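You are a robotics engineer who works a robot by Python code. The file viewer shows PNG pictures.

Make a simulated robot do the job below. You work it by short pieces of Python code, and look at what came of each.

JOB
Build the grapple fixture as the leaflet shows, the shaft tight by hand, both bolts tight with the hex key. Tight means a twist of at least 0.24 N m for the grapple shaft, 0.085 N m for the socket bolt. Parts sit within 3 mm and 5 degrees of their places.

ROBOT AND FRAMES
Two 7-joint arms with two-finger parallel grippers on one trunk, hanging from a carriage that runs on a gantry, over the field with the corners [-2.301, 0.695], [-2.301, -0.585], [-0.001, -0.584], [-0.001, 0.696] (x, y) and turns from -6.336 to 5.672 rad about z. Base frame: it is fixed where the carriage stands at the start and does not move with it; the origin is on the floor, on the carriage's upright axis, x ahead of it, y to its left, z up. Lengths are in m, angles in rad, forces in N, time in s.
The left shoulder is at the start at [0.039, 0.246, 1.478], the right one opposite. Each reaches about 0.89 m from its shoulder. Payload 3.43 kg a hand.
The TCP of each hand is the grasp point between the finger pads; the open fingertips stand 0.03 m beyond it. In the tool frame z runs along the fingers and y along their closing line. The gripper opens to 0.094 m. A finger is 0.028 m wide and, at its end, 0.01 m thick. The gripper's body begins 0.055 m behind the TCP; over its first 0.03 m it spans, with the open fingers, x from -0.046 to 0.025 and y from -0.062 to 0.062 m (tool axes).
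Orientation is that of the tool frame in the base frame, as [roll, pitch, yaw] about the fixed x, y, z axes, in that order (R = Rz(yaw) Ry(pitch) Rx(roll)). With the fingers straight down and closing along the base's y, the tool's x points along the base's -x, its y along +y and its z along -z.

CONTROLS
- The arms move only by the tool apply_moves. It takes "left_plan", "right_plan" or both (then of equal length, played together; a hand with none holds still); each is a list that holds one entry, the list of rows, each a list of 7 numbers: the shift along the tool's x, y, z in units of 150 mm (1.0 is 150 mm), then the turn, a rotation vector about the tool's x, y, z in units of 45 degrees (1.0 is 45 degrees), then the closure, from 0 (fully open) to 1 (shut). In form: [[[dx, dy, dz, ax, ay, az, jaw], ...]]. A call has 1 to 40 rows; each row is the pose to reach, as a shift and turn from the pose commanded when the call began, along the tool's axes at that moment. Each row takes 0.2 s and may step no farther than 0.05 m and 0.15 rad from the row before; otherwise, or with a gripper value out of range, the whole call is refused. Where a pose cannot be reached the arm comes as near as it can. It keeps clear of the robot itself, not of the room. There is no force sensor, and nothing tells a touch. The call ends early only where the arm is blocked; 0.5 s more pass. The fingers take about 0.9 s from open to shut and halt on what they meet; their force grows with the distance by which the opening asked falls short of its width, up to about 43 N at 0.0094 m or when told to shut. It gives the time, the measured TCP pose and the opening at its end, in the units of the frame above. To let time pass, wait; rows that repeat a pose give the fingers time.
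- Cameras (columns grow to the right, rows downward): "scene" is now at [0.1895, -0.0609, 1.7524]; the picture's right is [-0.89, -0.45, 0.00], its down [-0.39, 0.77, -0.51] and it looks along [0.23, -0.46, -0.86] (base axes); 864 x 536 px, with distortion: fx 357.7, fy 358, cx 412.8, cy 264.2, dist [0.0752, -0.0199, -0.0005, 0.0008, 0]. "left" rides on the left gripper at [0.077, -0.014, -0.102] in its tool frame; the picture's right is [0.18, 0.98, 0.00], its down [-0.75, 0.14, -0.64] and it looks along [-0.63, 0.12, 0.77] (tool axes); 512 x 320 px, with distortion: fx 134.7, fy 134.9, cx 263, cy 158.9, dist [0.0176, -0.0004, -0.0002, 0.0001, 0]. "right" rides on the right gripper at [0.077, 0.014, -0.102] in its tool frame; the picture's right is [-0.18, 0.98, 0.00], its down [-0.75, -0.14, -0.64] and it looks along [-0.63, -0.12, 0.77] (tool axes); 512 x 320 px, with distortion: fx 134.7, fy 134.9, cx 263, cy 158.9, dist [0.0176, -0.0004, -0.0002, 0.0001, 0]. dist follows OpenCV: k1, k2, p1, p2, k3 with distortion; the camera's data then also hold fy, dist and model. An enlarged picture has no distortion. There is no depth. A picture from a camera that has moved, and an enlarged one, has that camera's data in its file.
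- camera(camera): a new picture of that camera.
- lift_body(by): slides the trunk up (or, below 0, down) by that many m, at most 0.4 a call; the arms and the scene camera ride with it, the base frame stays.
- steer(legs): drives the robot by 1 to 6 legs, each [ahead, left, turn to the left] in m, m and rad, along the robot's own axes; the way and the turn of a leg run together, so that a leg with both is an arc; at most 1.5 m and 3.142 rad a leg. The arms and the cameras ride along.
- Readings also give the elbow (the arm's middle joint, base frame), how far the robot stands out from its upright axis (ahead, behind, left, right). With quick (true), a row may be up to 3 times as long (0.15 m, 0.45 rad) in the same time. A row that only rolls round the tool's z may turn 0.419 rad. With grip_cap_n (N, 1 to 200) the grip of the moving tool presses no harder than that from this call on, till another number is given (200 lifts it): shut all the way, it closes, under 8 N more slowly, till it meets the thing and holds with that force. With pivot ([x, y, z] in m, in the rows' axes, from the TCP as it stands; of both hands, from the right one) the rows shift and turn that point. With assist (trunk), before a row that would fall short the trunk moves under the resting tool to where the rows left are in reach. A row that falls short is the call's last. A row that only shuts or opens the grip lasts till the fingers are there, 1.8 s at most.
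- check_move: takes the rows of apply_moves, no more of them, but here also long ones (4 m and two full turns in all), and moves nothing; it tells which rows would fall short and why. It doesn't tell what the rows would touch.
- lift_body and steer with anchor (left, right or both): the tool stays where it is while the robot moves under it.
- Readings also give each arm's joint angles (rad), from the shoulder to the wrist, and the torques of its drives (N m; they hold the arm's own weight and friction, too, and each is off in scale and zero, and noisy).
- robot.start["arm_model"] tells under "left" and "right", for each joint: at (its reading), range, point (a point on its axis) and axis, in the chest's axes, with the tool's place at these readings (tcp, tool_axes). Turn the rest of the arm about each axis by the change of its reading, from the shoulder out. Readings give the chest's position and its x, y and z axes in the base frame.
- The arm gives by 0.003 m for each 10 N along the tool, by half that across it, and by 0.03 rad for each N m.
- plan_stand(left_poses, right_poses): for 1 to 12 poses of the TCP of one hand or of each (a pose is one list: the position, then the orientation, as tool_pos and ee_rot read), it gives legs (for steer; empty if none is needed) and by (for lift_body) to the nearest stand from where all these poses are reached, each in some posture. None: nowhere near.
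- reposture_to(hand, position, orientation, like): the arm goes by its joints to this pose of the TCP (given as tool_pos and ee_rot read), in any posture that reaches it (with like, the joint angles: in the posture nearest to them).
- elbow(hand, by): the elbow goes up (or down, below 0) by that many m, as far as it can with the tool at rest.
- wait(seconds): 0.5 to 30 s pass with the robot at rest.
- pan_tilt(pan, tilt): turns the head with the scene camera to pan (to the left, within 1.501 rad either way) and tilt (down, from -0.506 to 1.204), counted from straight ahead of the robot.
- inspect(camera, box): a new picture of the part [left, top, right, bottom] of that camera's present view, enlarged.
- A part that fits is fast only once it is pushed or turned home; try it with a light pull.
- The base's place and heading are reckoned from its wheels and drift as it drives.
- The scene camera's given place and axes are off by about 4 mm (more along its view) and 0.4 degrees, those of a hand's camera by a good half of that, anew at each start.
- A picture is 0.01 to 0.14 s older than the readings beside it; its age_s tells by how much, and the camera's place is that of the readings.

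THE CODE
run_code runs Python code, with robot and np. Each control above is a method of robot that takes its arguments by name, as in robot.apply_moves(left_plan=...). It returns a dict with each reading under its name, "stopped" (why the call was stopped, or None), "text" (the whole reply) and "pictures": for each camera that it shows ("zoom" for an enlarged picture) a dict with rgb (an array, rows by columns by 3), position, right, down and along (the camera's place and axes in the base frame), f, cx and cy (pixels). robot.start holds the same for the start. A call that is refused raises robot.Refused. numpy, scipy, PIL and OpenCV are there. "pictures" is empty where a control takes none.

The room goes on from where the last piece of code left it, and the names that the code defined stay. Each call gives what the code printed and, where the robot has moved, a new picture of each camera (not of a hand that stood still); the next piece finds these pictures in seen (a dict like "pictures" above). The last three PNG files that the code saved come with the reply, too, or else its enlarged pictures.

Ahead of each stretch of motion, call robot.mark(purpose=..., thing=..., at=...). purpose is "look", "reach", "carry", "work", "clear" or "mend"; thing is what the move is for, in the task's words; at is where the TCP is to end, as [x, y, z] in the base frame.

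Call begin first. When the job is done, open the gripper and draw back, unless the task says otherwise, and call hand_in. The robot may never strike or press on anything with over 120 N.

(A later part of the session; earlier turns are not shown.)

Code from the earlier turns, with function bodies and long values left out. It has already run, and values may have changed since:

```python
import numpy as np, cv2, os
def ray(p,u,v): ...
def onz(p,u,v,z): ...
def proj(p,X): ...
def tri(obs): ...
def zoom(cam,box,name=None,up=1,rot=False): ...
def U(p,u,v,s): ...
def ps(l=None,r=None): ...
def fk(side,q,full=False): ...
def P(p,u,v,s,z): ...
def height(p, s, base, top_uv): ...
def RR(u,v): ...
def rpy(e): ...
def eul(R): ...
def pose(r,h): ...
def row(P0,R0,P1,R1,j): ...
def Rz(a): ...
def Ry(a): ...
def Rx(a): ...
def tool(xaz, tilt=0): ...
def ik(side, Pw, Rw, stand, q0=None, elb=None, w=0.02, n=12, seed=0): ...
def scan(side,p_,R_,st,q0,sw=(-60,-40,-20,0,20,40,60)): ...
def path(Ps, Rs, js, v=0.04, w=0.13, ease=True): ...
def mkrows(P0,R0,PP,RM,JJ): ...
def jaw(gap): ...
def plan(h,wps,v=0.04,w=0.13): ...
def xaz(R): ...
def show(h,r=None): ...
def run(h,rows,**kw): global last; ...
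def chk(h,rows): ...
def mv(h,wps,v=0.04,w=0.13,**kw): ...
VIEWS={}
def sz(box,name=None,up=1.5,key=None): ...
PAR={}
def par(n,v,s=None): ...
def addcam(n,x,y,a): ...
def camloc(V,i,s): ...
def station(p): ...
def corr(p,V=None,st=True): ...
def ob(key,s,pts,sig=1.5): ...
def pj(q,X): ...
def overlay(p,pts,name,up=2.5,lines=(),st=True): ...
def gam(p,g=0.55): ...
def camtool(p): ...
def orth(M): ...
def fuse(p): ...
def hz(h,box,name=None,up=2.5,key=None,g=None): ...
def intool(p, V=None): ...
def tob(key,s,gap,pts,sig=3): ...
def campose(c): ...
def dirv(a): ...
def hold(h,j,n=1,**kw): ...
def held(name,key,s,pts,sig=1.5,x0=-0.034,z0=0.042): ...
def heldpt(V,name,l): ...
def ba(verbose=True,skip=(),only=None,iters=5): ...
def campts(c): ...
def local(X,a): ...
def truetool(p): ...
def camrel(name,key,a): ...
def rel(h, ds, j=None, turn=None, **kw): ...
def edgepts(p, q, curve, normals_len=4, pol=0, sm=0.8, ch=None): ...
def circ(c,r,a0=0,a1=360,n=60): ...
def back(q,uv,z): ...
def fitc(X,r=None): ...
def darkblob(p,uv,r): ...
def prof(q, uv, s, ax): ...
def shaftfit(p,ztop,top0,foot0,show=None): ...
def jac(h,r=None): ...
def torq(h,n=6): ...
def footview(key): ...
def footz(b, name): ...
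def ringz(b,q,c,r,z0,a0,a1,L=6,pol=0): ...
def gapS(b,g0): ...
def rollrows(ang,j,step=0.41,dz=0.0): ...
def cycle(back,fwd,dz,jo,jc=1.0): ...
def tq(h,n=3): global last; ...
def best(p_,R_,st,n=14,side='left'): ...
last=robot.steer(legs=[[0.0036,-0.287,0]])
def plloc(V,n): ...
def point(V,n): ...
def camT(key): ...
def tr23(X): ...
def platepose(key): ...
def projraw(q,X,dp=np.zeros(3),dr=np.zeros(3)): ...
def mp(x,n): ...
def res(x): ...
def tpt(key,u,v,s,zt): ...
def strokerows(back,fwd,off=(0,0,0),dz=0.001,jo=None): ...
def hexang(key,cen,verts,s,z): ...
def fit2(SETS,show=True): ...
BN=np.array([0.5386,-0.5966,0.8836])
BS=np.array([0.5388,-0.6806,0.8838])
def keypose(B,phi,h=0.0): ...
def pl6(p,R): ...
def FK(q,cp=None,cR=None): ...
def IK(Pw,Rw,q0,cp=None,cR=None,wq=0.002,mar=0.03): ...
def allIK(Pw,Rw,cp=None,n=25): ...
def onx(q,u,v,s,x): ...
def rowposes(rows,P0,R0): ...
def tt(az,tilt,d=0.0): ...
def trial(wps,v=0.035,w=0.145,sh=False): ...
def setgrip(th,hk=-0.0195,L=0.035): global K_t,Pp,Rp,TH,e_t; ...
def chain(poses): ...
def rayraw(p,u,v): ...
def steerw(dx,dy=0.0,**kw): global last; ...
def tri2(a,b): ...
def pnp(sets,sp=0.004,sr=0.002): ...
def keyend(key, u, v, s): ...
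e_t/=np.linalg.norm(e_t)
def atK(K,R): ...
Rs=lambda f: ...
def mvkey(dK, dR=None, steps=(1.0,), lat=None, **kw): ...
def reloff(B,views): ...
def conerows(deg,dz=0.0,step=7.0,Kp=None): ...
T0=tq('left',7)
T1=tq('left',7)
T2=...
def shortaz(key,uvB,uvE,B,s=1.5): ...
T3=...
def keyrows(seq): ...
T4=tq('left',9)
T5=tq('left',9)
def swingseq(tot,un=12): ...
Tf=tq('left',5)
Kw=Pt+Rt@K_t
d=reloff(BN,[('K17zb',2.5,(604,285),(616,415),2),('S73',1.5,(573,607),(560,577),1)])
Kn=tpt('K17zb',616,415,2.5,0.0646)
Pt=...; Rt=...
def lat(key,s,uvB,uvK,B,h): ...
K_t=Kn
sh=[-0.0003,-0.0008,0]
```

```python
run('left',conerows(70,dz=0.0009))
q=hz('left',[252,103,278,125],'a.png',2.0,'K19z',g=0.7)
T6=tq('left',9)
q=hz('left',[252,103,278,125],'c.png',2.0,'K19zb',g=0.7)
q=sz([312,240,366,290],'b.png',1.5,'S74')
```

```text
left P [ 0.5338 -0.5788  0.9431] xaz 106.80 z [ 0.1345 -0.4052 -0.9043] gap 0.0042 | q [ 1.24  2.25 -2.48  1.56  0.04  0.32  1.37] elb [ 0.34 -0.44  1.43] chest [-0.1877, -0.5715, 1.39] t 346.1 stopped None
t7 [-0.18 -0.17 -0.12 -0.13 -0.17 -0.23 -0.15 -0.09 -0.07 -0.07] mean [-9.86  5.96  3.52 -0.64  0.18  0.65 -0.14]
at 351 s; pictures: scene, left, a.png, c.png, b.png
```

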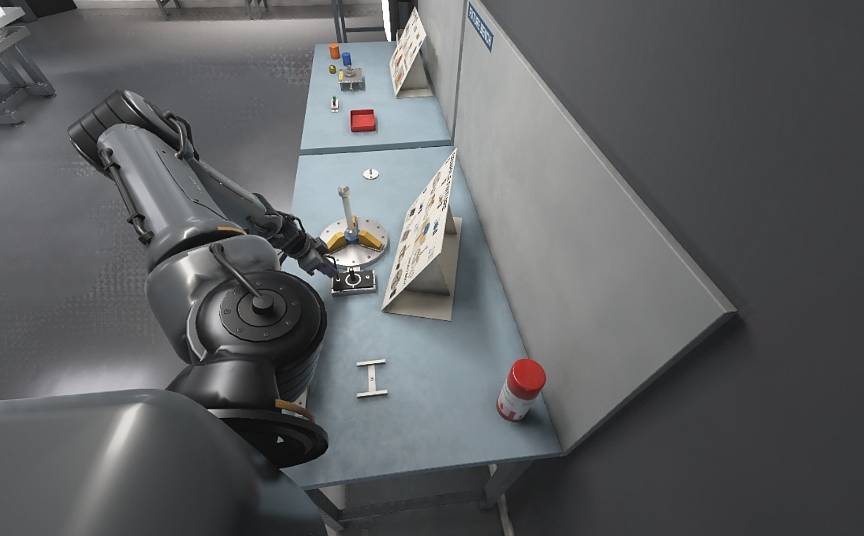

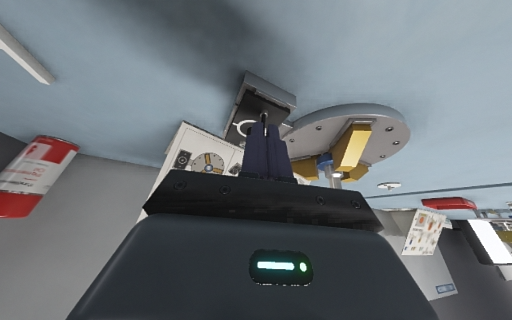

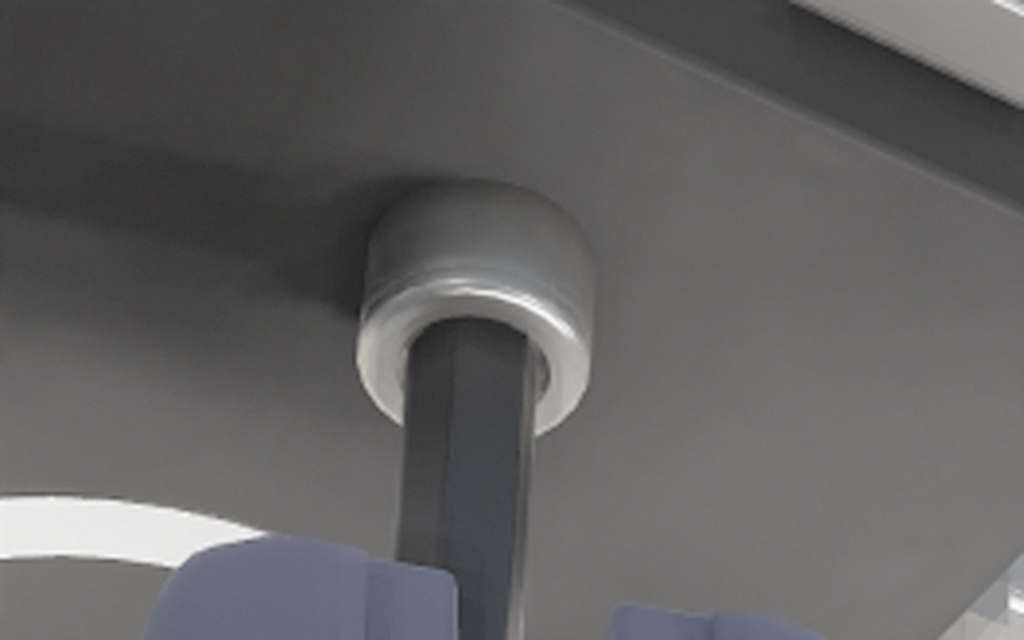

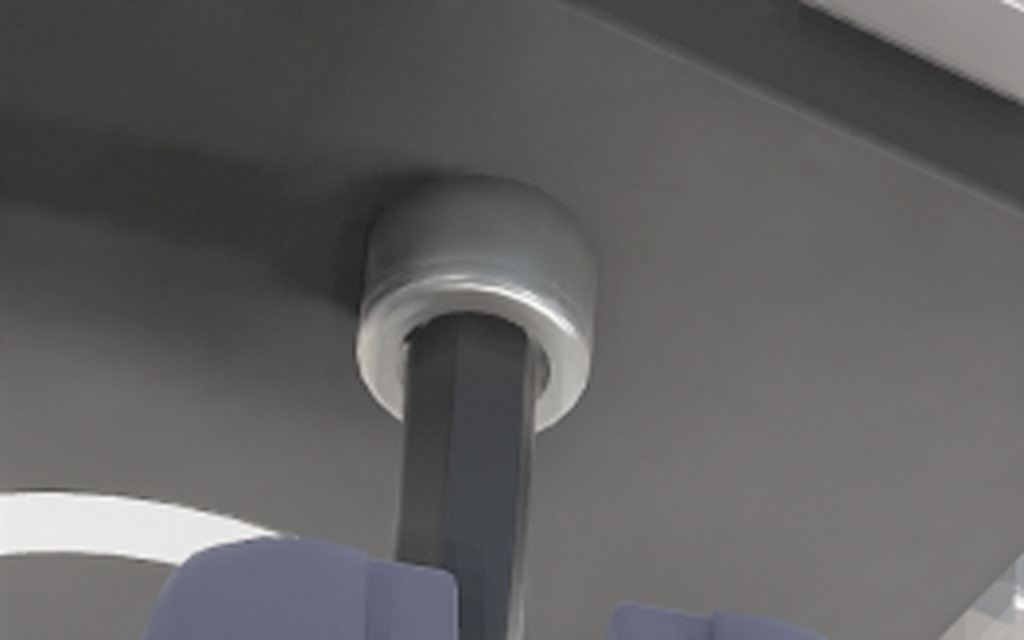

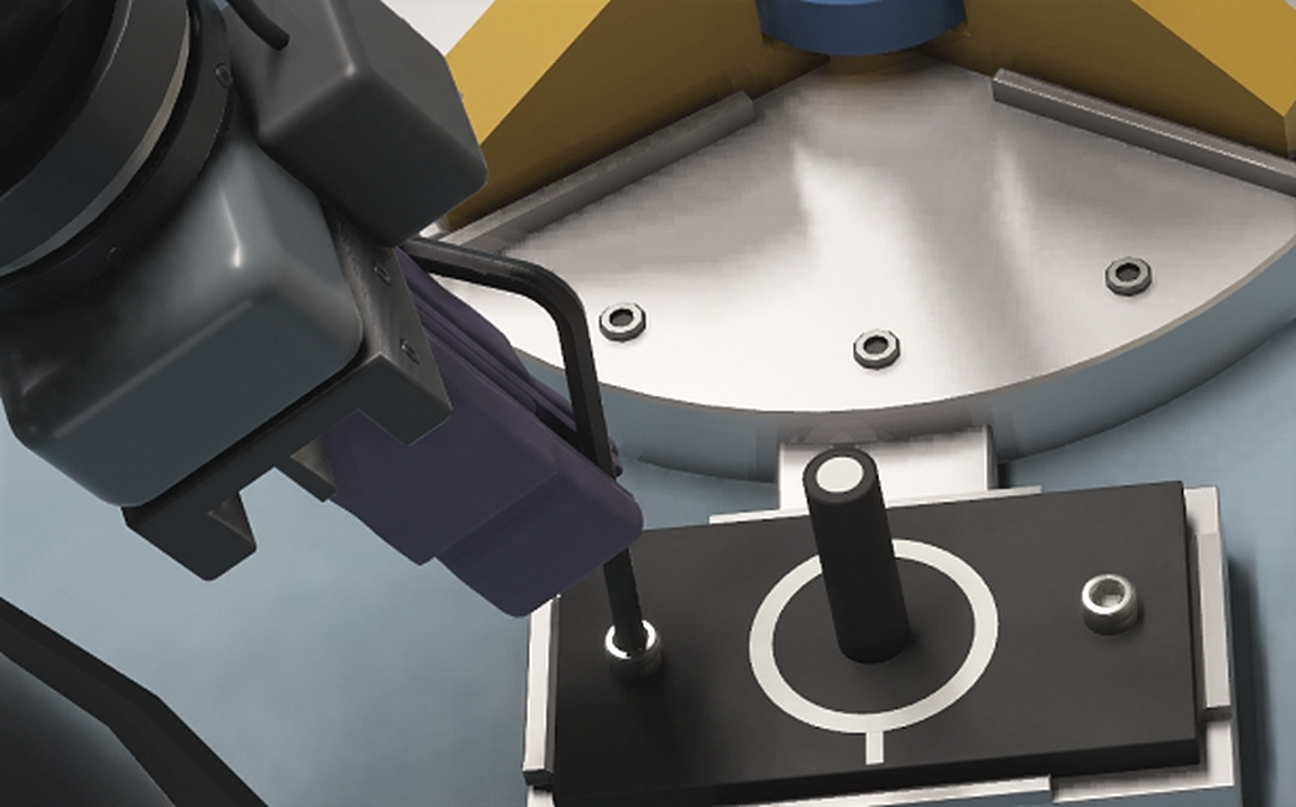

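```python
free=[([0.28,1.65,-1.86,0.99,0,0.66,1.6],[-0.34,22.79,0.55,-5.15,0.09,0.03,0.0],1),
([0.31,1.57,-2.15,0.91,0.34,0.64,-2.85],[-2.3,22.76,-1.51,-4.37,0.13,-0.02,0.01],1),
([-0.25,1.58,-1.59,0.91,0.33,0.63,-2.86],[-1.38,22.58,-1.46,-5.23,0.01,0.14,-0.01],1),
([-0.48,1.57,-1.36,0.91,0.34,0.64,-2.84],[-2.13,20.75,-1.75,-5.13,-0.03,0.06,-0.01],1),
([0.14,1.6,-1.56,0.93,-0.18,0.65,-2.81],[1.19,22.99,1.53,-5.1,-0.07,0.17,0.03],1),
([-0.44,1.6,-1.01,0.93,-0.15,0.66,-2.78],[0.81,21.1,1.18,-4.82,0.2,-0.01,-0.03],1),
([0.457,1.686,-2.496,2.258,0.538,-0.506,0.67],[-4.82,12.25,-3.96,4.75,0.08,-0.03,-0.02],0.7),
([0.3,1.47,-1.76,1.62,-0.36,-1.26,0.26],[0.73,17.43,0.9,0.17,-0.46,-0.83,-0.03],1),
([1.13,2.19,-2.49,1.61,0.17,0.23,1.59],[-9.56,8.48,3.92,-1.7,1.04,0.08,0.01],0.7),
([1.43,2.42,-2.26,1.85,-0.45,-0.38,2.25],list(Tf.mean(0)),2)]
def Greg(q):
    p,R,pts,axs=FK(np.array(q)); g=np.array([0,0,9.81]); cols=[]
    for P_,nj in [(pts[3],3),(pts[4],4),(pts[5],5),(p,7)]:
        cols.append([axs[i]@np.cross(P_-pts[i],g) if i<nj else 0 for i in range(7)])
    cols.append([axs[i]@np.cross(R[:,0],g) for i in range(7)])
    return np.array(cols).T
SG=np.array([0.8,1.0,0.8,0.5,0.15,0.12,0.05])
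A=np.vstack([np.c_[Greg(q),np.eye(7)]/SG[:,None]*w for q,t,w in free]+[np.c_[np.zeros((7,5)),np.eye(7)]/(SG[:,None]*0.7)]); b=np.concatenate([np.array(t)/SG*w for q,t,w in free]+[np.zeros(7)])
GP=np.linalg.lstsq(A,b,rcond=None)[0]; print(np.round(GP,3),'rms',np.sqrt(np.mean((A@GP-b)**2)))
def wrench(q,t,n=10):
    q=np.array(q); p,R,pts,axs=FK(q); K=p+R@K_t; dt=np.array(t)-np.c_[Greg(q),np.eye(7)]@GP
    J=np.array([np.r_[np.cross(axs[i],K-pts[i]),axs[i]] for i in range(7)])   # tau = J @ (wrench the hand exerts)
    sg=SG.copy(); sg[6]=0.06/np.sqrt(n)
    A=np.vstack([J/sg[:,None],np.c_[np.zeros((2,3)),np.eye(3)[:2]]/0.02]); b=np.r_[dt/sg,0,0]
    w=np.linalg.lstsq(A,b,rcond=None)[0]; sd=np.sqrt(np.diag(np.linalg.inv(A.T@A)))
    print('F',np.round(w[:3],1),'twist (clockwise)',round(-w[5],3),'+-',round(sd[5],3))
wrench([1.13,2.19,-2.5,1.6,0.18,0.23,1.59],T0.mean(0),8)
wrench([1.17,2.1,-2.55,1.4,0.18,0.58,1.19],T1.mean(0),8)
wrench([1.28,2.04,-2.57,1.22,-0.03,0.82,0.71],T2.mean(0),8)
wrench([1.46,1.97,-2.58,1.03,-0.51,0.96,0.08],T3.mean(0),8)
wrench([1.42,2.17,-2.42,1.24,-0.4,0.76,0.52],T4.mean(0))
wrench([1.46,1.96,-2.57,1.04,-0.49,0.96,0.08],T5.mean(0))
wrench(last['left_joint angles'],T6.mean(0))
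```

```text
[ 2.872  0.86   1.186  0.543  0.003 -0.373 -0.026  0.437  0.694  0.034
  0.031 -0.008] rms 0.6044983058878862
F [ 0.8  0.3 -3.5] twist (clockwise) 0.012 +- 0.025
F [ 0.6  0.5 -2.4] twist (clockwise) 0.025 +- 0.025
F [-1.5 -0.3 -2.4] twist (clockwise) 0.055 +- 0.025
F [-0.9 -0.2 -4.2] twist (clockwise) 0.073 +- 0.026
F [-2.5  1.4 -1.1] twist (clockwise) 0.113 +- 0.024
F [-1.7  2.4 -1.7] twist (clockwise) 0.08 +- 0.024
F [-2.8  1.3 -0.6] twist (clockwise) 0.167 +- 0.023
at 351 s; pictures: none, as the robot has not moved
```

```python
S_=np.array([BS[0]-BN[0],BS[1]-BN[1],0])
seq=[(-8,0),(-16,0),(-22,0.001),(-23,0.006),(-25,0.025),(-28,0.046,S_*0.1),(-31,0.054,S_*0.38),(-34,0.054,S_*0.68),(-37,0.046,S_*0.93),(-38,0.028,S_),(-38,0.014,S_)]
rr=keyrows(seq); x=chk('left',rr); print(x['text'][:200])
if 'short' not in x['text']:
    robot.mark(purpose='carry',thing='hex key',at=[float(v) for v in keypose(BS,145,0.0)[0]])
    run('left',rr)
    q=hz('left',[252,100,278,122],'a.png',2.5,'K20z',g=0.7)
    q=hz('left',[225,55,355,140],'c.png',3,'K20w',g=0.8)
    q=sz([332,243,386,296],'b.png',1.7,'S75')
```

```text
11 rows: every row is in reach
every row is in reach
left P [ 0.5223 -0.6705  0.9553] xaz 144.56 z [ 0.34   -0.2427 -0.9085] gap 0.0042 | q [ 1.26  2.21 -2.24  1.81 -0.26 -0.22  2.05] elb [ 0.35 -0.46  1.43] chest [-0.1883, -0.5714, 1.3901] t 353.3 stopped None
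at 353 s; pictures: scene, left, a.png, c.png, b.png
```

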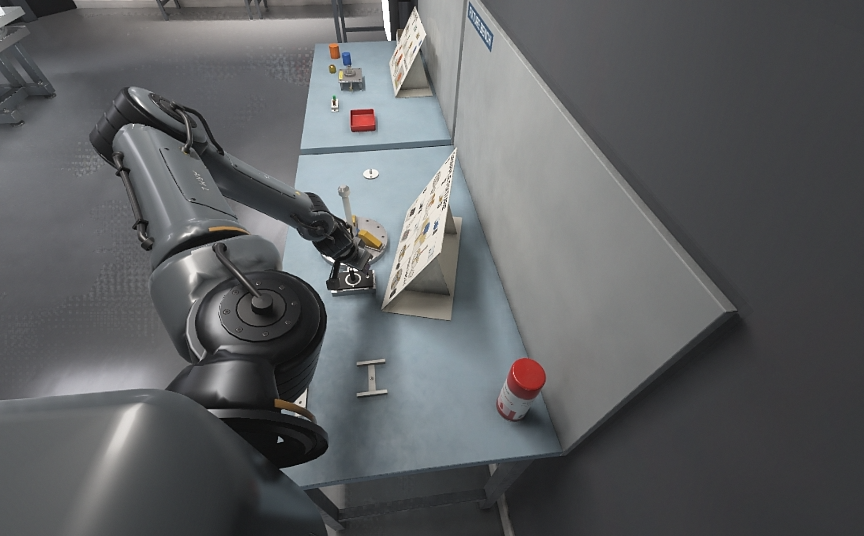

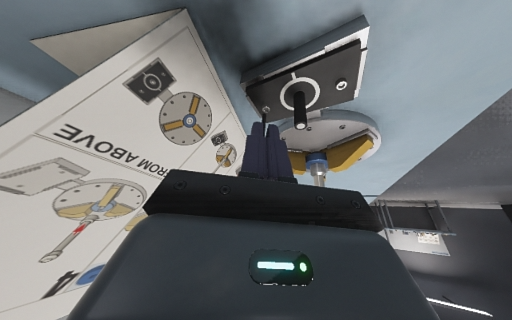

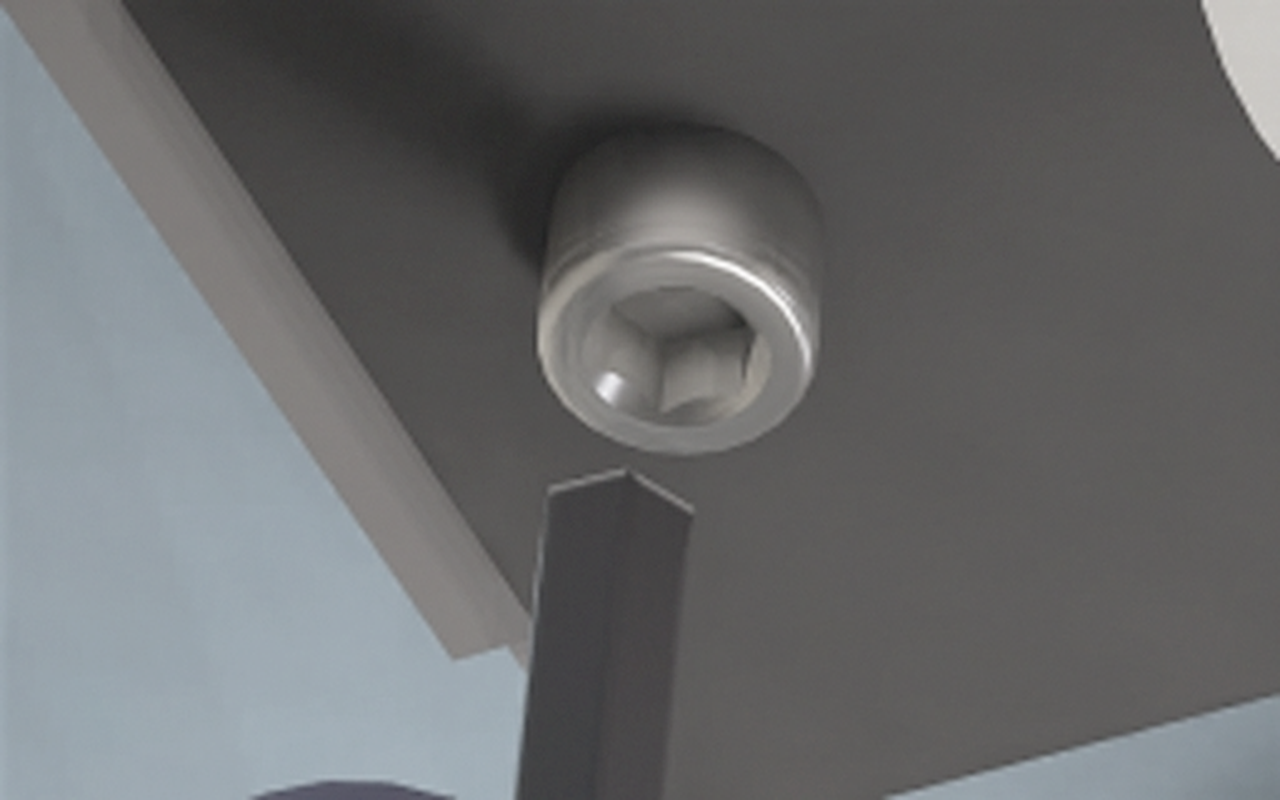

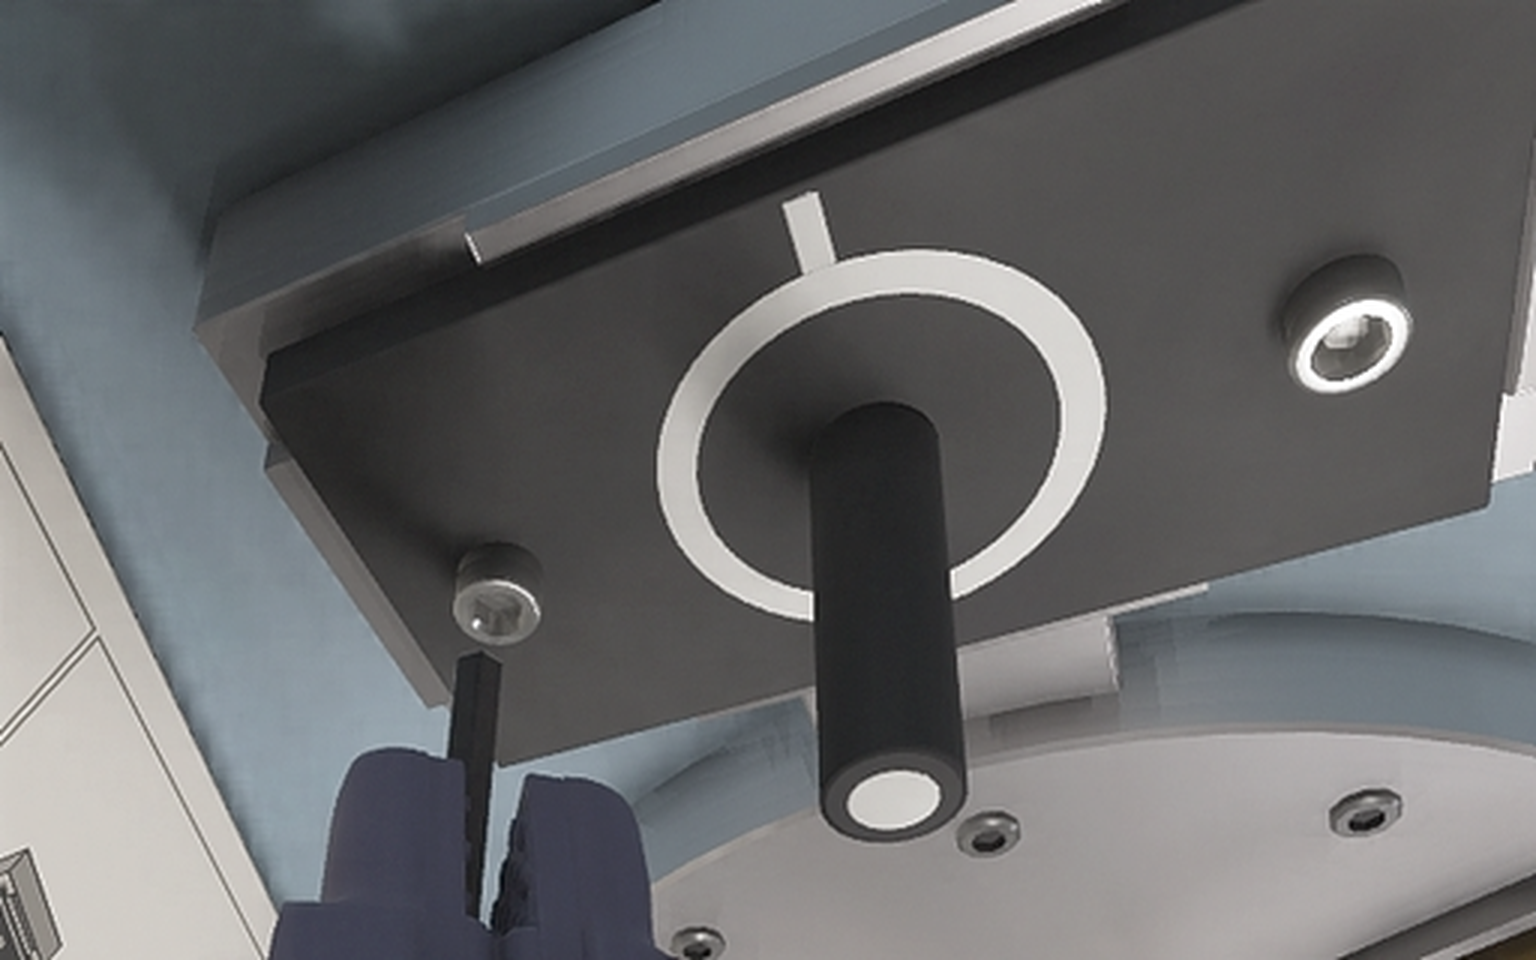

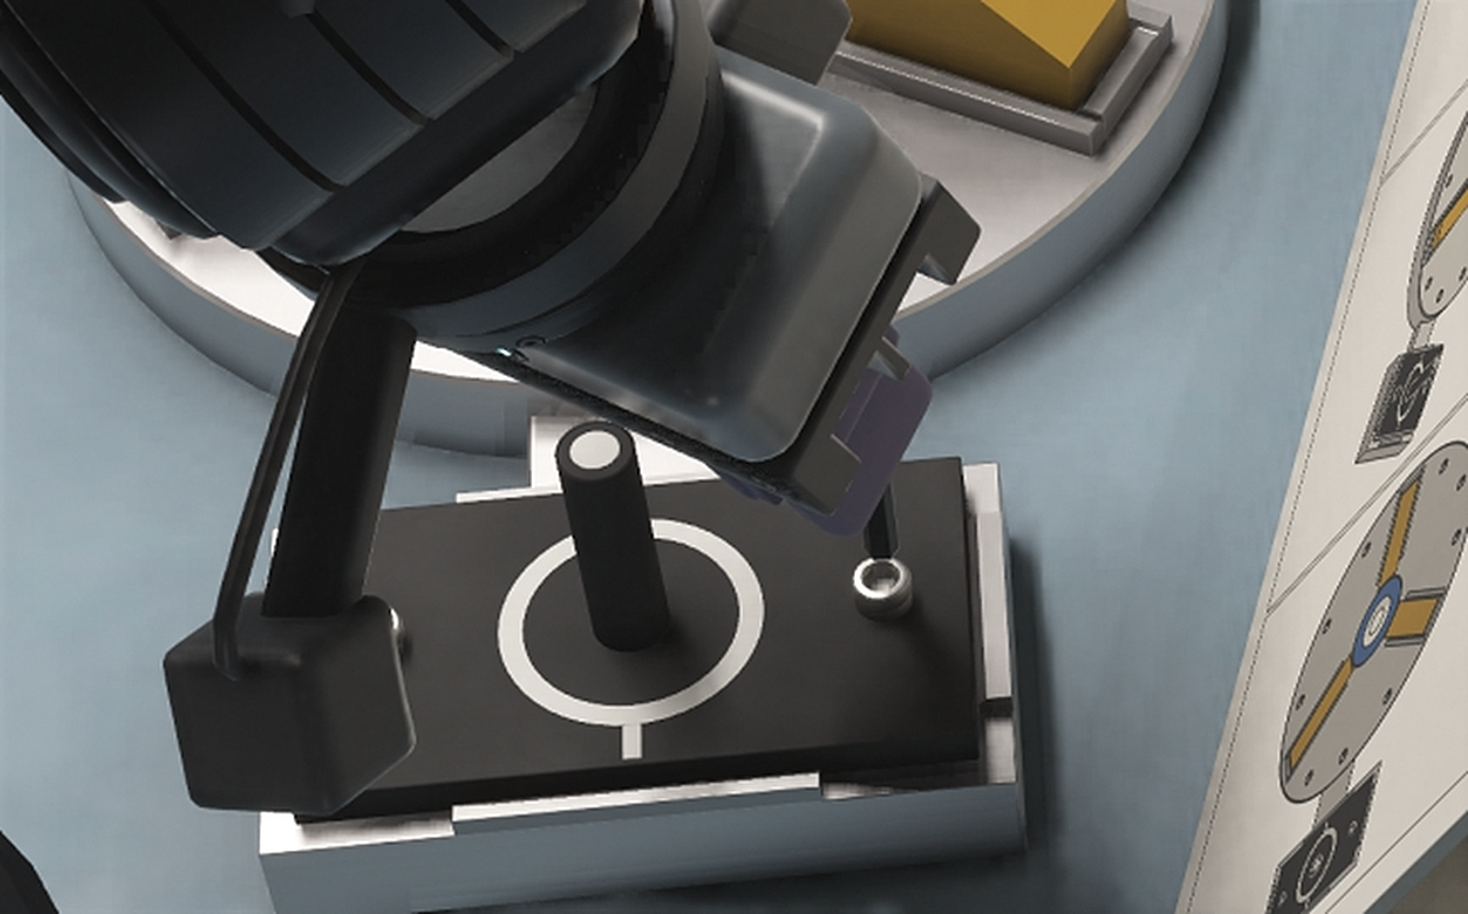

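```python
Kn=tpt('K20z',615,534,2.5,0.0646); print(Kn,K_t)
Pt,Rt=pnp([('K20w',3,[(point(PAR,('pad','pSW')),(193,332)),(BN,(1352,346)),(BS,(497,611)),(point(PAR,('s',180)),(988,836)),(point(PAR,('s',150)),(1365,815)),(point(PAR,('s',210)),(697,946))])],sr=0.004)
print(Pt+Rt@Kn-BS,Rt@e_t)
d=reloff(BS,[('K20z',2.5,(675,352),(615,534),2),('S75',1.7,(881,578),(881,550),1)])
for h in (0.008,0.009,0.010): print(h,lat('K20z',2.5,(675,352),(615,534),BS,h)*1000)
Pt,Rt=truetool(VIEWS['K20z']); Kw=Pt+Rt@Kn
hs=hexang('K20z',(677,356),[(752,328),(744,392),(662,415),(612,309)],2.5,Kw[2]-d[2]-0.0003)
hk=hexang('K20z',(615,534),[(548,492),(627,469),(694,511)],2.5,Kw[2])
```

```text
[0.0087 0.0002 0.0646] [0.009  0.0002 0.0646]
dp [-0.2 -0.3 -0.5 -2.1 -0.2 -2.2] sd [0.4 0.6 0.5 2.7 2.5 1.8] res [-0.1 -0.8 -0.1 -0.2  0.8  1.  -0.4 -0.  -0.1 -0.3 -0.2  0.4]
[-0.0013 -0.0012  0.0091] [-0.0061  0.0002 -1.    ]
key end - head top (mm) [-1.6  -0.9   9.68] res [-0.05 -0.14 -0.04 -0.3 ]
0.008 [-0.0552 -1.708 ]
0.009 [-0.92   -1.2361]
0.01 [-1.7848 -0.7642]
centre [ 0.5399 -0.6804  0.8833] verts [[93.8291, 0.003], [32.2101, 0.0029], [-35.5245, 0.0029], [-156.5376, 0.0031]] vertex azimuth mod 60: 28.5
centre [ 0.5378 -0.681   0.8933] verts [[-153.6473, 0.0029], [147.0818, 0.0031], [89.7791, 0.003]] vertex azimuth mod 60: 27.7
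at 353 s; pictures: none, as the robot has not moved
```

```python
K_t=Kn
sh=np.array([0.0014,0.001,0])
run('left',keyrows([(-0.5,-0.004,sh*0.9),(-0.5,-0.007,sh)]))
q=hz('left',[252,103,278,125],'a.png',2.5,'K21z',g=0.7)
q=sz([358,266,376,284],'b.png',1.2,'S76')
print(truetool(VIEWS['K21z'])[0]-Pt)
```

```text
left P [ 0.5235 -0.6701  0.948 ] xaz 145.07 z [ 0.3392 -0.2424 -0.909 ] gap 0.0042 | q [ 1.27  2.2  -2.26  1.79 -0.24 -0.22  2.06] elb [ 0.35 -0.46  1.42] chest [-0.1882, -0.5714, 1.39] t 354.0 stopped None
[ 0.002   0.0003 -0.0073]
at 354 s; pictures: scene, left, a.png, b.png
```

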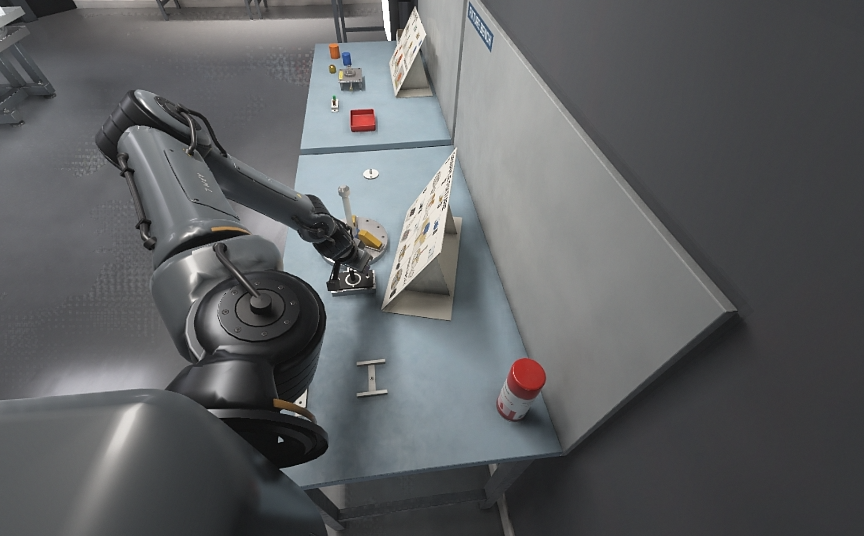

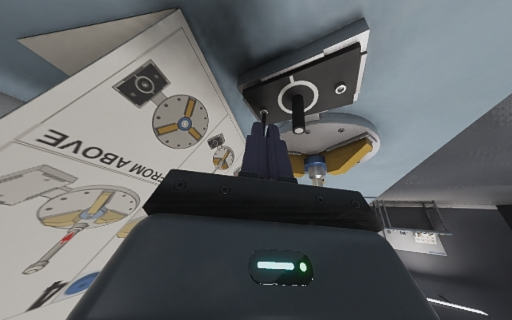

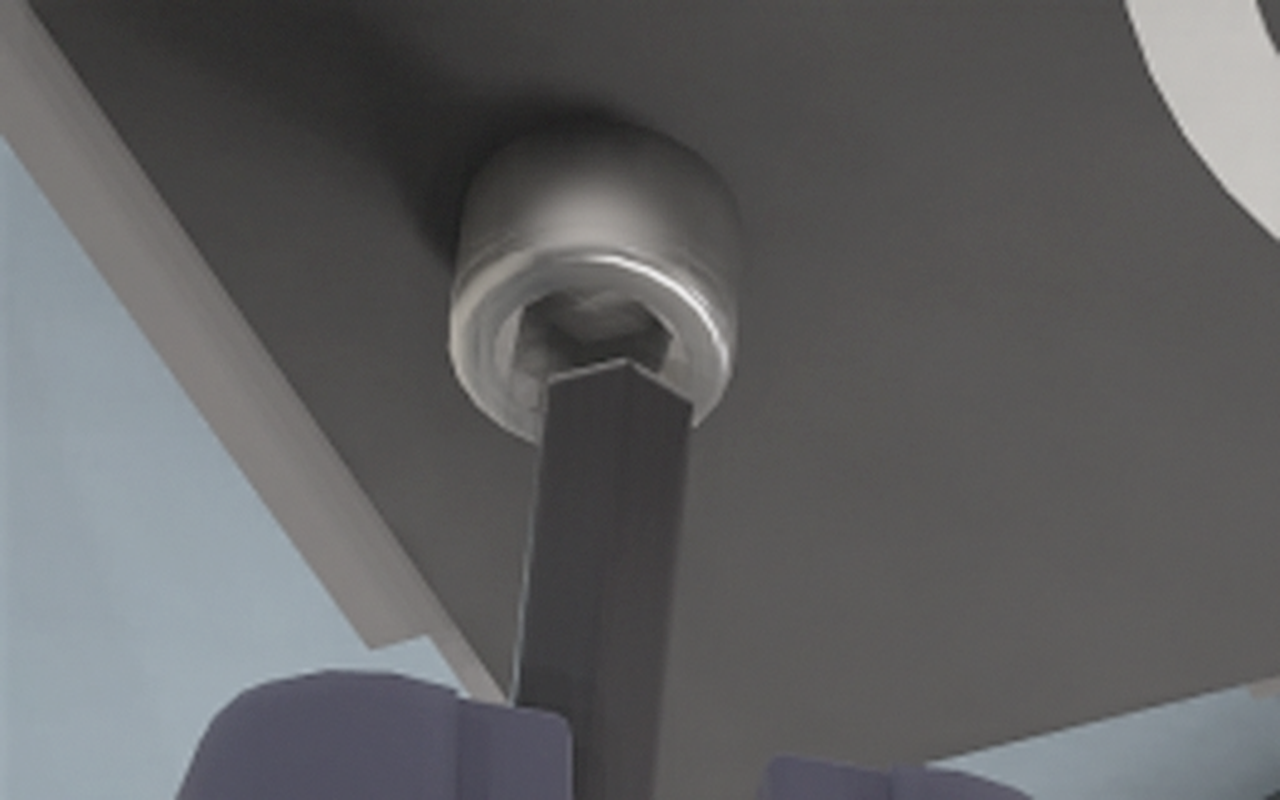

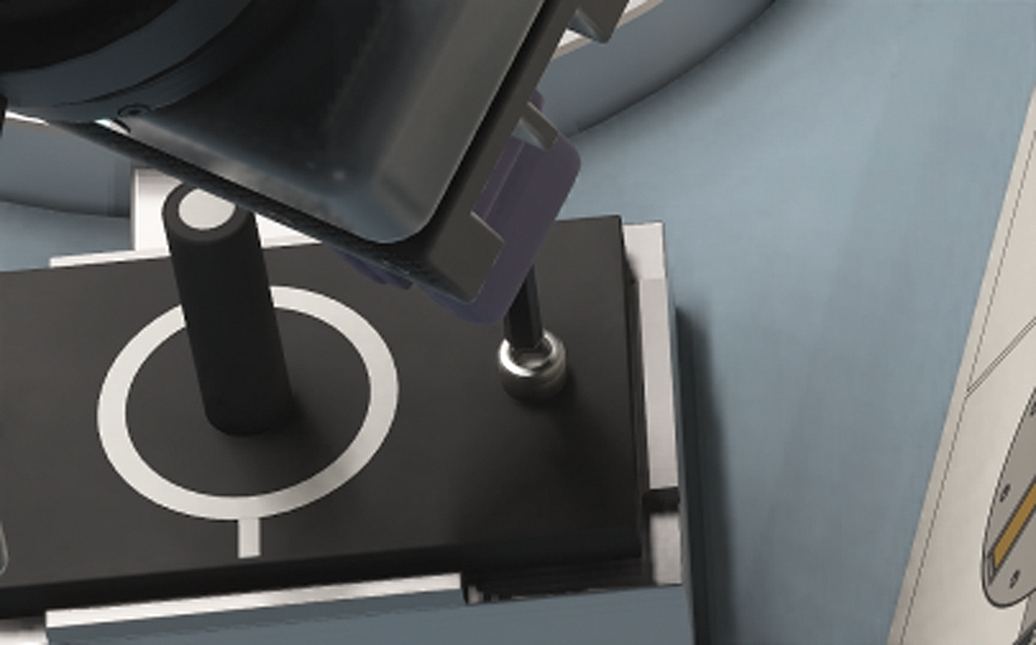

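```python
d=reloff(BS,[('K21z',2.5,(591,355),(615,424),2),('S76',1.2,(531,355),(525,338),1)])
l_=lat('K21z',2.5,(591,355),(615,424),BS,0.0023); print(l_*1000)
sh=-np.r_[(l_+d[:2])/2,0]*0.75; print(sh)
run('left',keyrows([(0,-0.0005,sh),(0,-0.002,sh),(0,-0.004,sh),(0,-0.0057,sh)]))
q=hz('left',[252,103,278,125],'a.png',2.5,'K22z',g=0.7)
print(last['left_joint torques']); wrench(last['left_joint angles'],last['left_joint torques'],1)
```

```text
key end - head top (mm) [1.17 0.57 2.31] res [0.03 0.08 0.04 0.18]
[1.1293 0.5688]
[-0.0009 -0.0004 -0.    ]
left P [ 0.5235 -0.6701  0.9428] xaz 145.07 z [ 0.3403 -0.2408 -0.909 ] gap 0.0042 | q [ 1.28  2.19 -2.28  1.79 -0.23 -0.22  2.06] elb [ 0.35 -0.47  1.42] chest [-0.1882, -0.5714, 1.39] t 355.1 stopped None
[-5.88, 5.53, 6.33, 0.23, 0.79, 0.02, -0.04]
F [-1.1  0.4  1.4] twist (clockwise) 0.04 +- 0.066
at 355 s; pictures: scene, left, a.png
```

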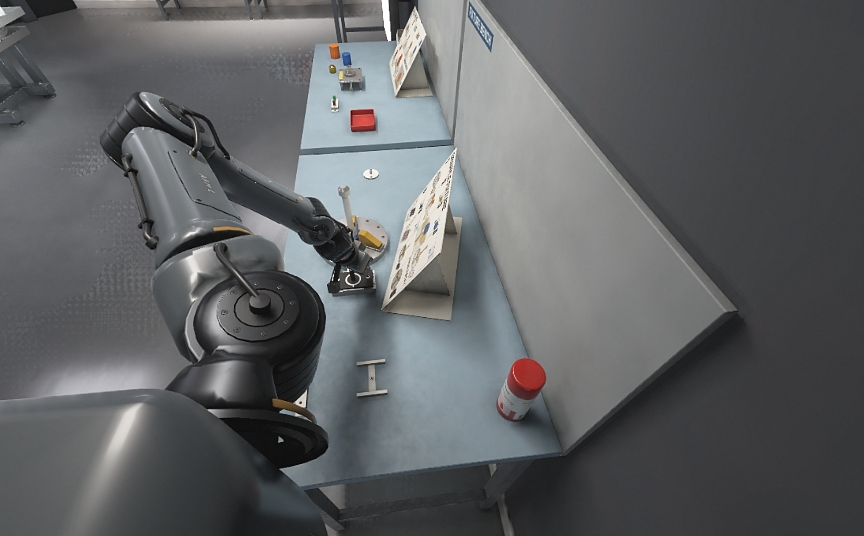

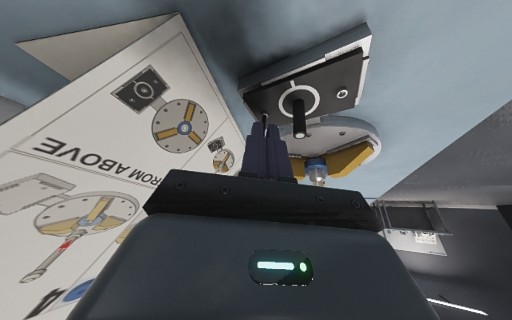

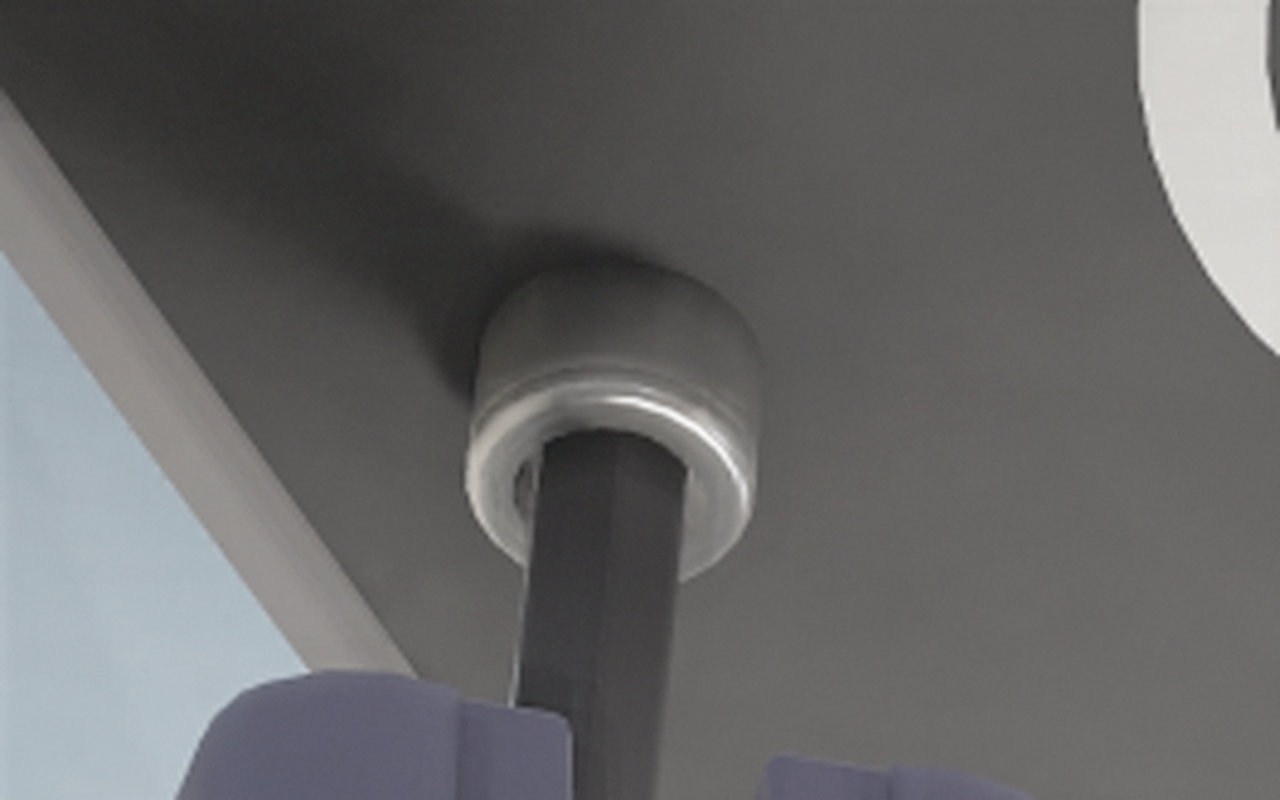

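```python
print(pose(last,'left'))
print(last['left_joint angles'])
```

```text
(array([ 0.5235, -0.6701,  0.9428]), array([[-0.7452,  0.5734,  0.3403],
       [ 0.5204,  0.8193, -0.2408],
       [-0.4169, -0.0024, -0.909 ]]))
[1.281, 2.187, -2.285, 1.787, -0.23, -0.225, 2.061]
at 355 s; pictures: none, as the robot has not moved
```

```python
for d in (90,98):
    rows=conerows(d,dz=0.0009); x=chk('left',rows)
qq=np.array(last['left_joint angles']); P0,R0=pose(last,'left')
for p,R in rowposes(rows,P0,R0):
    qq,e=IK(p,R,qq); print(np.round(p,4),np.round(qq,2),round(e,4))
print(P0+R0@K_t, R0@e_t)
hz('left',[252,103,278,125],'a.png',2.5,'s0')
sz([318,245,386,296],'b.png',1.5,'s0s')
```

```text
13 rows: every row is in reach
14 rows: every row is in reach
[ 0.525  -0.6682  0.9423] [ 1.26  2.18 -2.3   1.76 -0.18 -0.14  1.95] 0.0
[ 0.5266 -0.6665  0.9419] [ 1.24  2.17 -2.31  1.73 -0.13 -0.06  1.84] 0.0
[ 0.5285 -0.6651  0.9419] [ 1.22  2.16 -2.32  1.69 -0.09  0.02  1.73] 0.0
[ 0.5306 -0.6638  0.9419] [ 1.2   2.14 -2.33  1.66 -0.05  0.11  1.64] 0.0
[ 0.5327 -0.6629  0.9418] [ 1.18  2.12 -2.35  1.61 -0.02  0.2   1.55] 0.0
[ 0.535  -0.6622  0.9418] [ 1.16  2.1  -2.36  1.57  0.01  0.28  1.46] 0.0
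[ 0.5374 -0.6618  0.9418] [ 1.15  2.07 -2.37  1.52  0.04  0.36  1.38] 0.0
[ 0.5398 -0.6616  0.9418] [ 1.13  2.04 -2.38  1.47  0.07  0.45  1.3 ] 0.0
[ 0.5421 -0.6618  0.9418] [ 1.11  2.   -2.39  1.42  0.09  0.53  1.22] 0.0
[ 0.5445 -0.6622  0.9418] [ 1.09  1.96 -2.4   1.37  0.12  0.6   1.15] 0.0
[ 0.5467 -0.663   0.9417] [ 1.07  1.92 -2.41  1.31  0.14  0.67  1.07] 0.0
[ 0.5489 -0.664   0.9417] [ 1.04  1.88 -2.42  1.26  0.17  0.74  1.  ] 0.0
[ 0.5509 -0.6652  0.9417] [ 1.02  1.84 -2.43  1.21  0.19  0.81  0.93] 0.0
[ 0.5528 -0.6667  0.9417] [ 0.99  1.8  -2.43  1.16  0.22  0.87  0.86] 0.0
[ 0.5391 -0.681   0.8805] [-0.0077  0.0025 -1.    ]
at 355 s; pictures: scene, a.png, b.png
```

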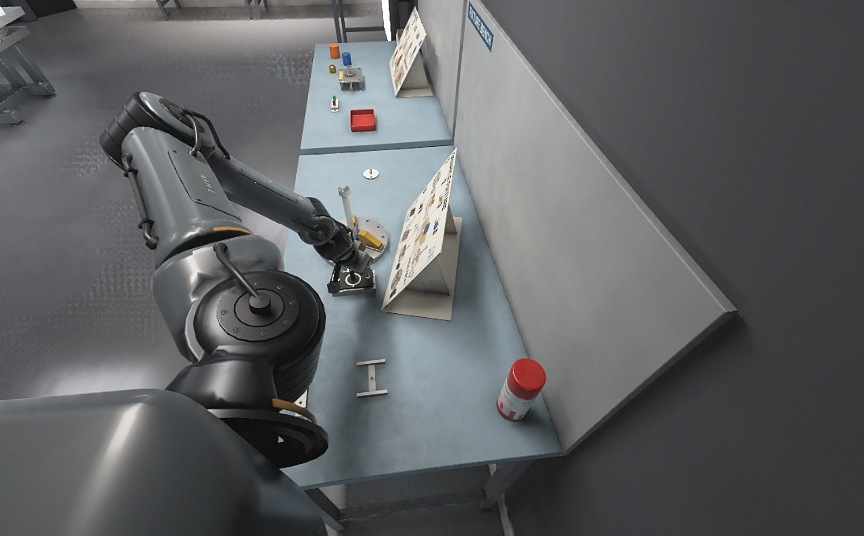

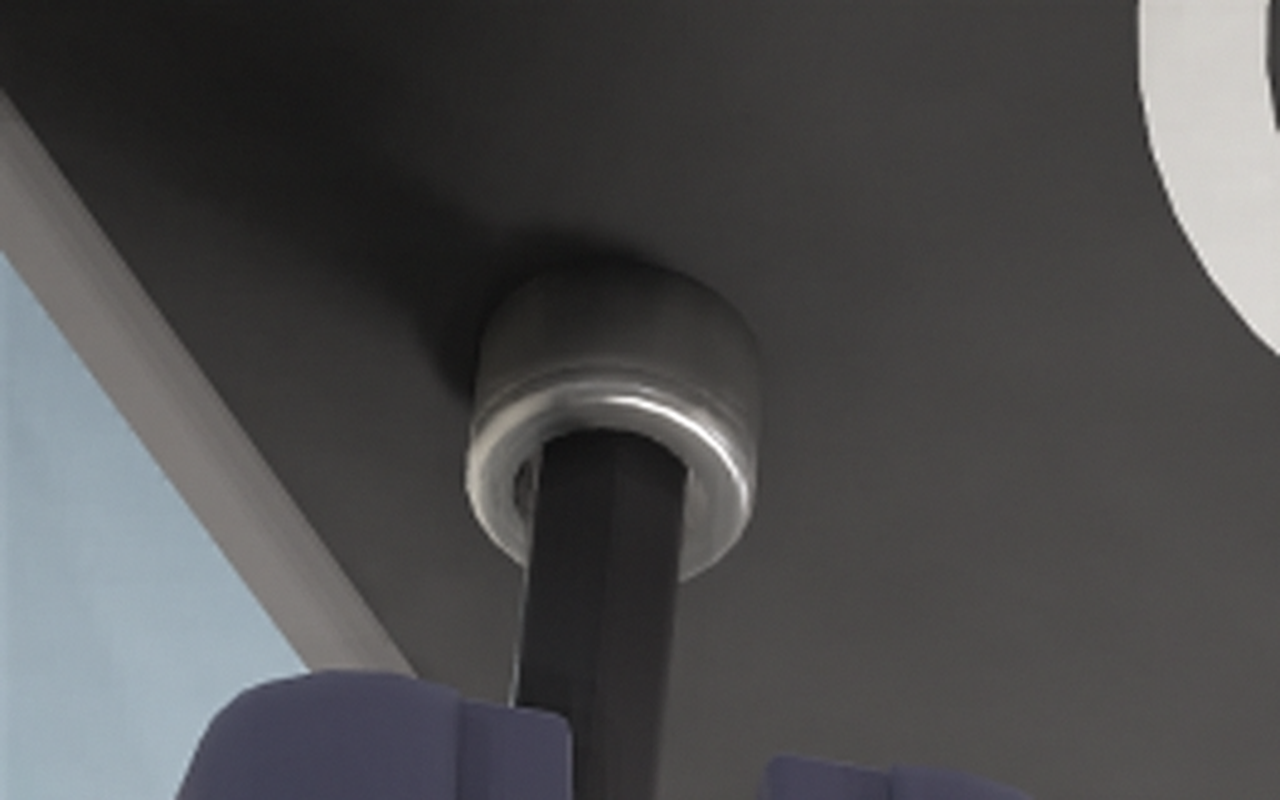

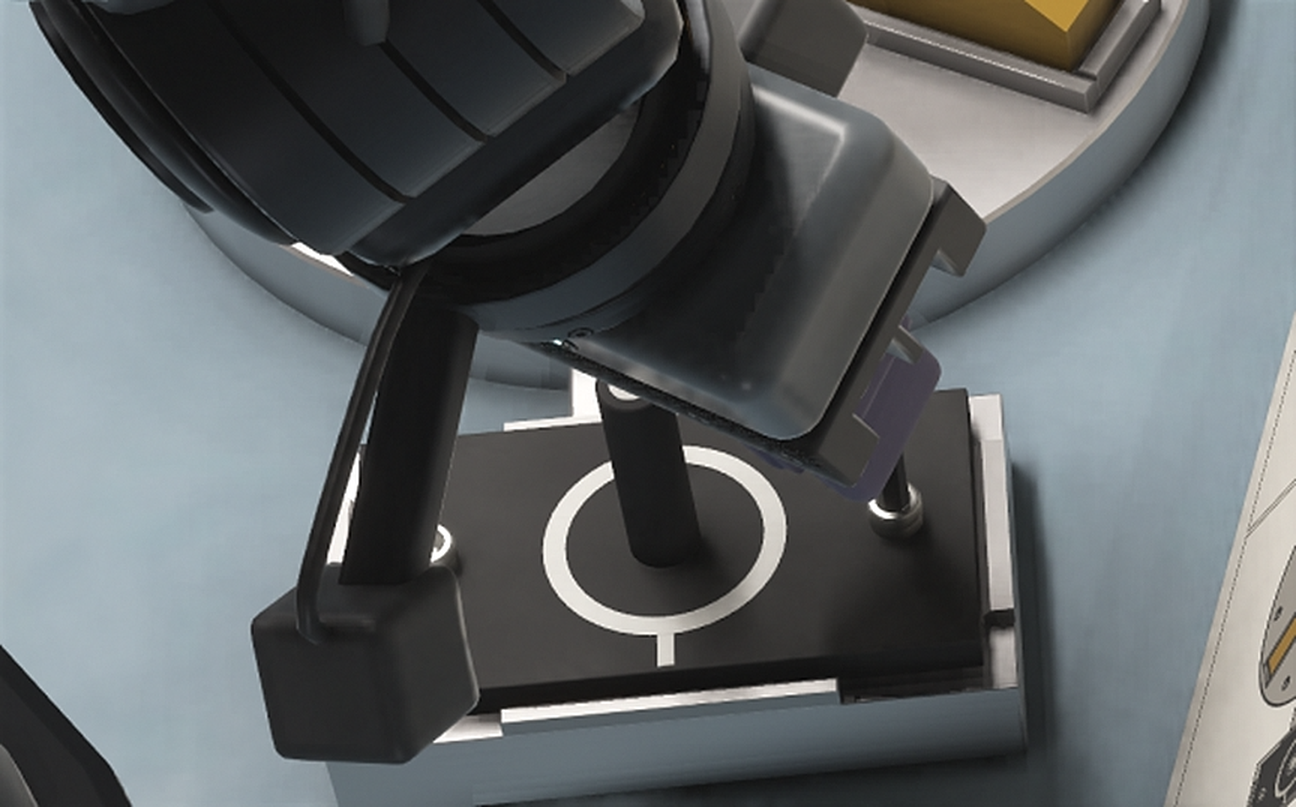

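```python
rows=conerows(98,dz=0.0009)
robot.mark(purpose='work',thing='socket bolt',at=[0.5528,-0.6667,0.9417])
run('left',rows)
P0,R0=pose(last,'left'); print(P0+R0@K_t, R0@e_t, np.degrees(np.arctan2(R0[1,0],R0[0,0])))
wrench(last['left_joint angles'],last['left_joint torques'],1)
hz('left',[252,103,278,125],'a.png',2.5,'s1')
sz([318,245,386,296],'b.png',1.5,'s1s')
```

```text
left P [ 0.5531 -0.667   0.9429] xaz 47.21 z [-0.2904 -0.3128 -0.9043] gap 0.0042 | q [ 0.98  1.8  -2.42  1.17  0.22  0.86  0.86] elb [ 0.39 -0.58  1.4 ] chest [-0.188, -0.5714, 1.3901] t 358.2 stopped None
[ 0.5398 -0.6816  0.8808] [-0.0026 -0.002  -1.    ] 47.211722318779834
F [-1.8  0.  -2.2] twist (clockwise) 0.08 +- 0.067
at 358 s; pictures: scene, left, a.png, b.png
```

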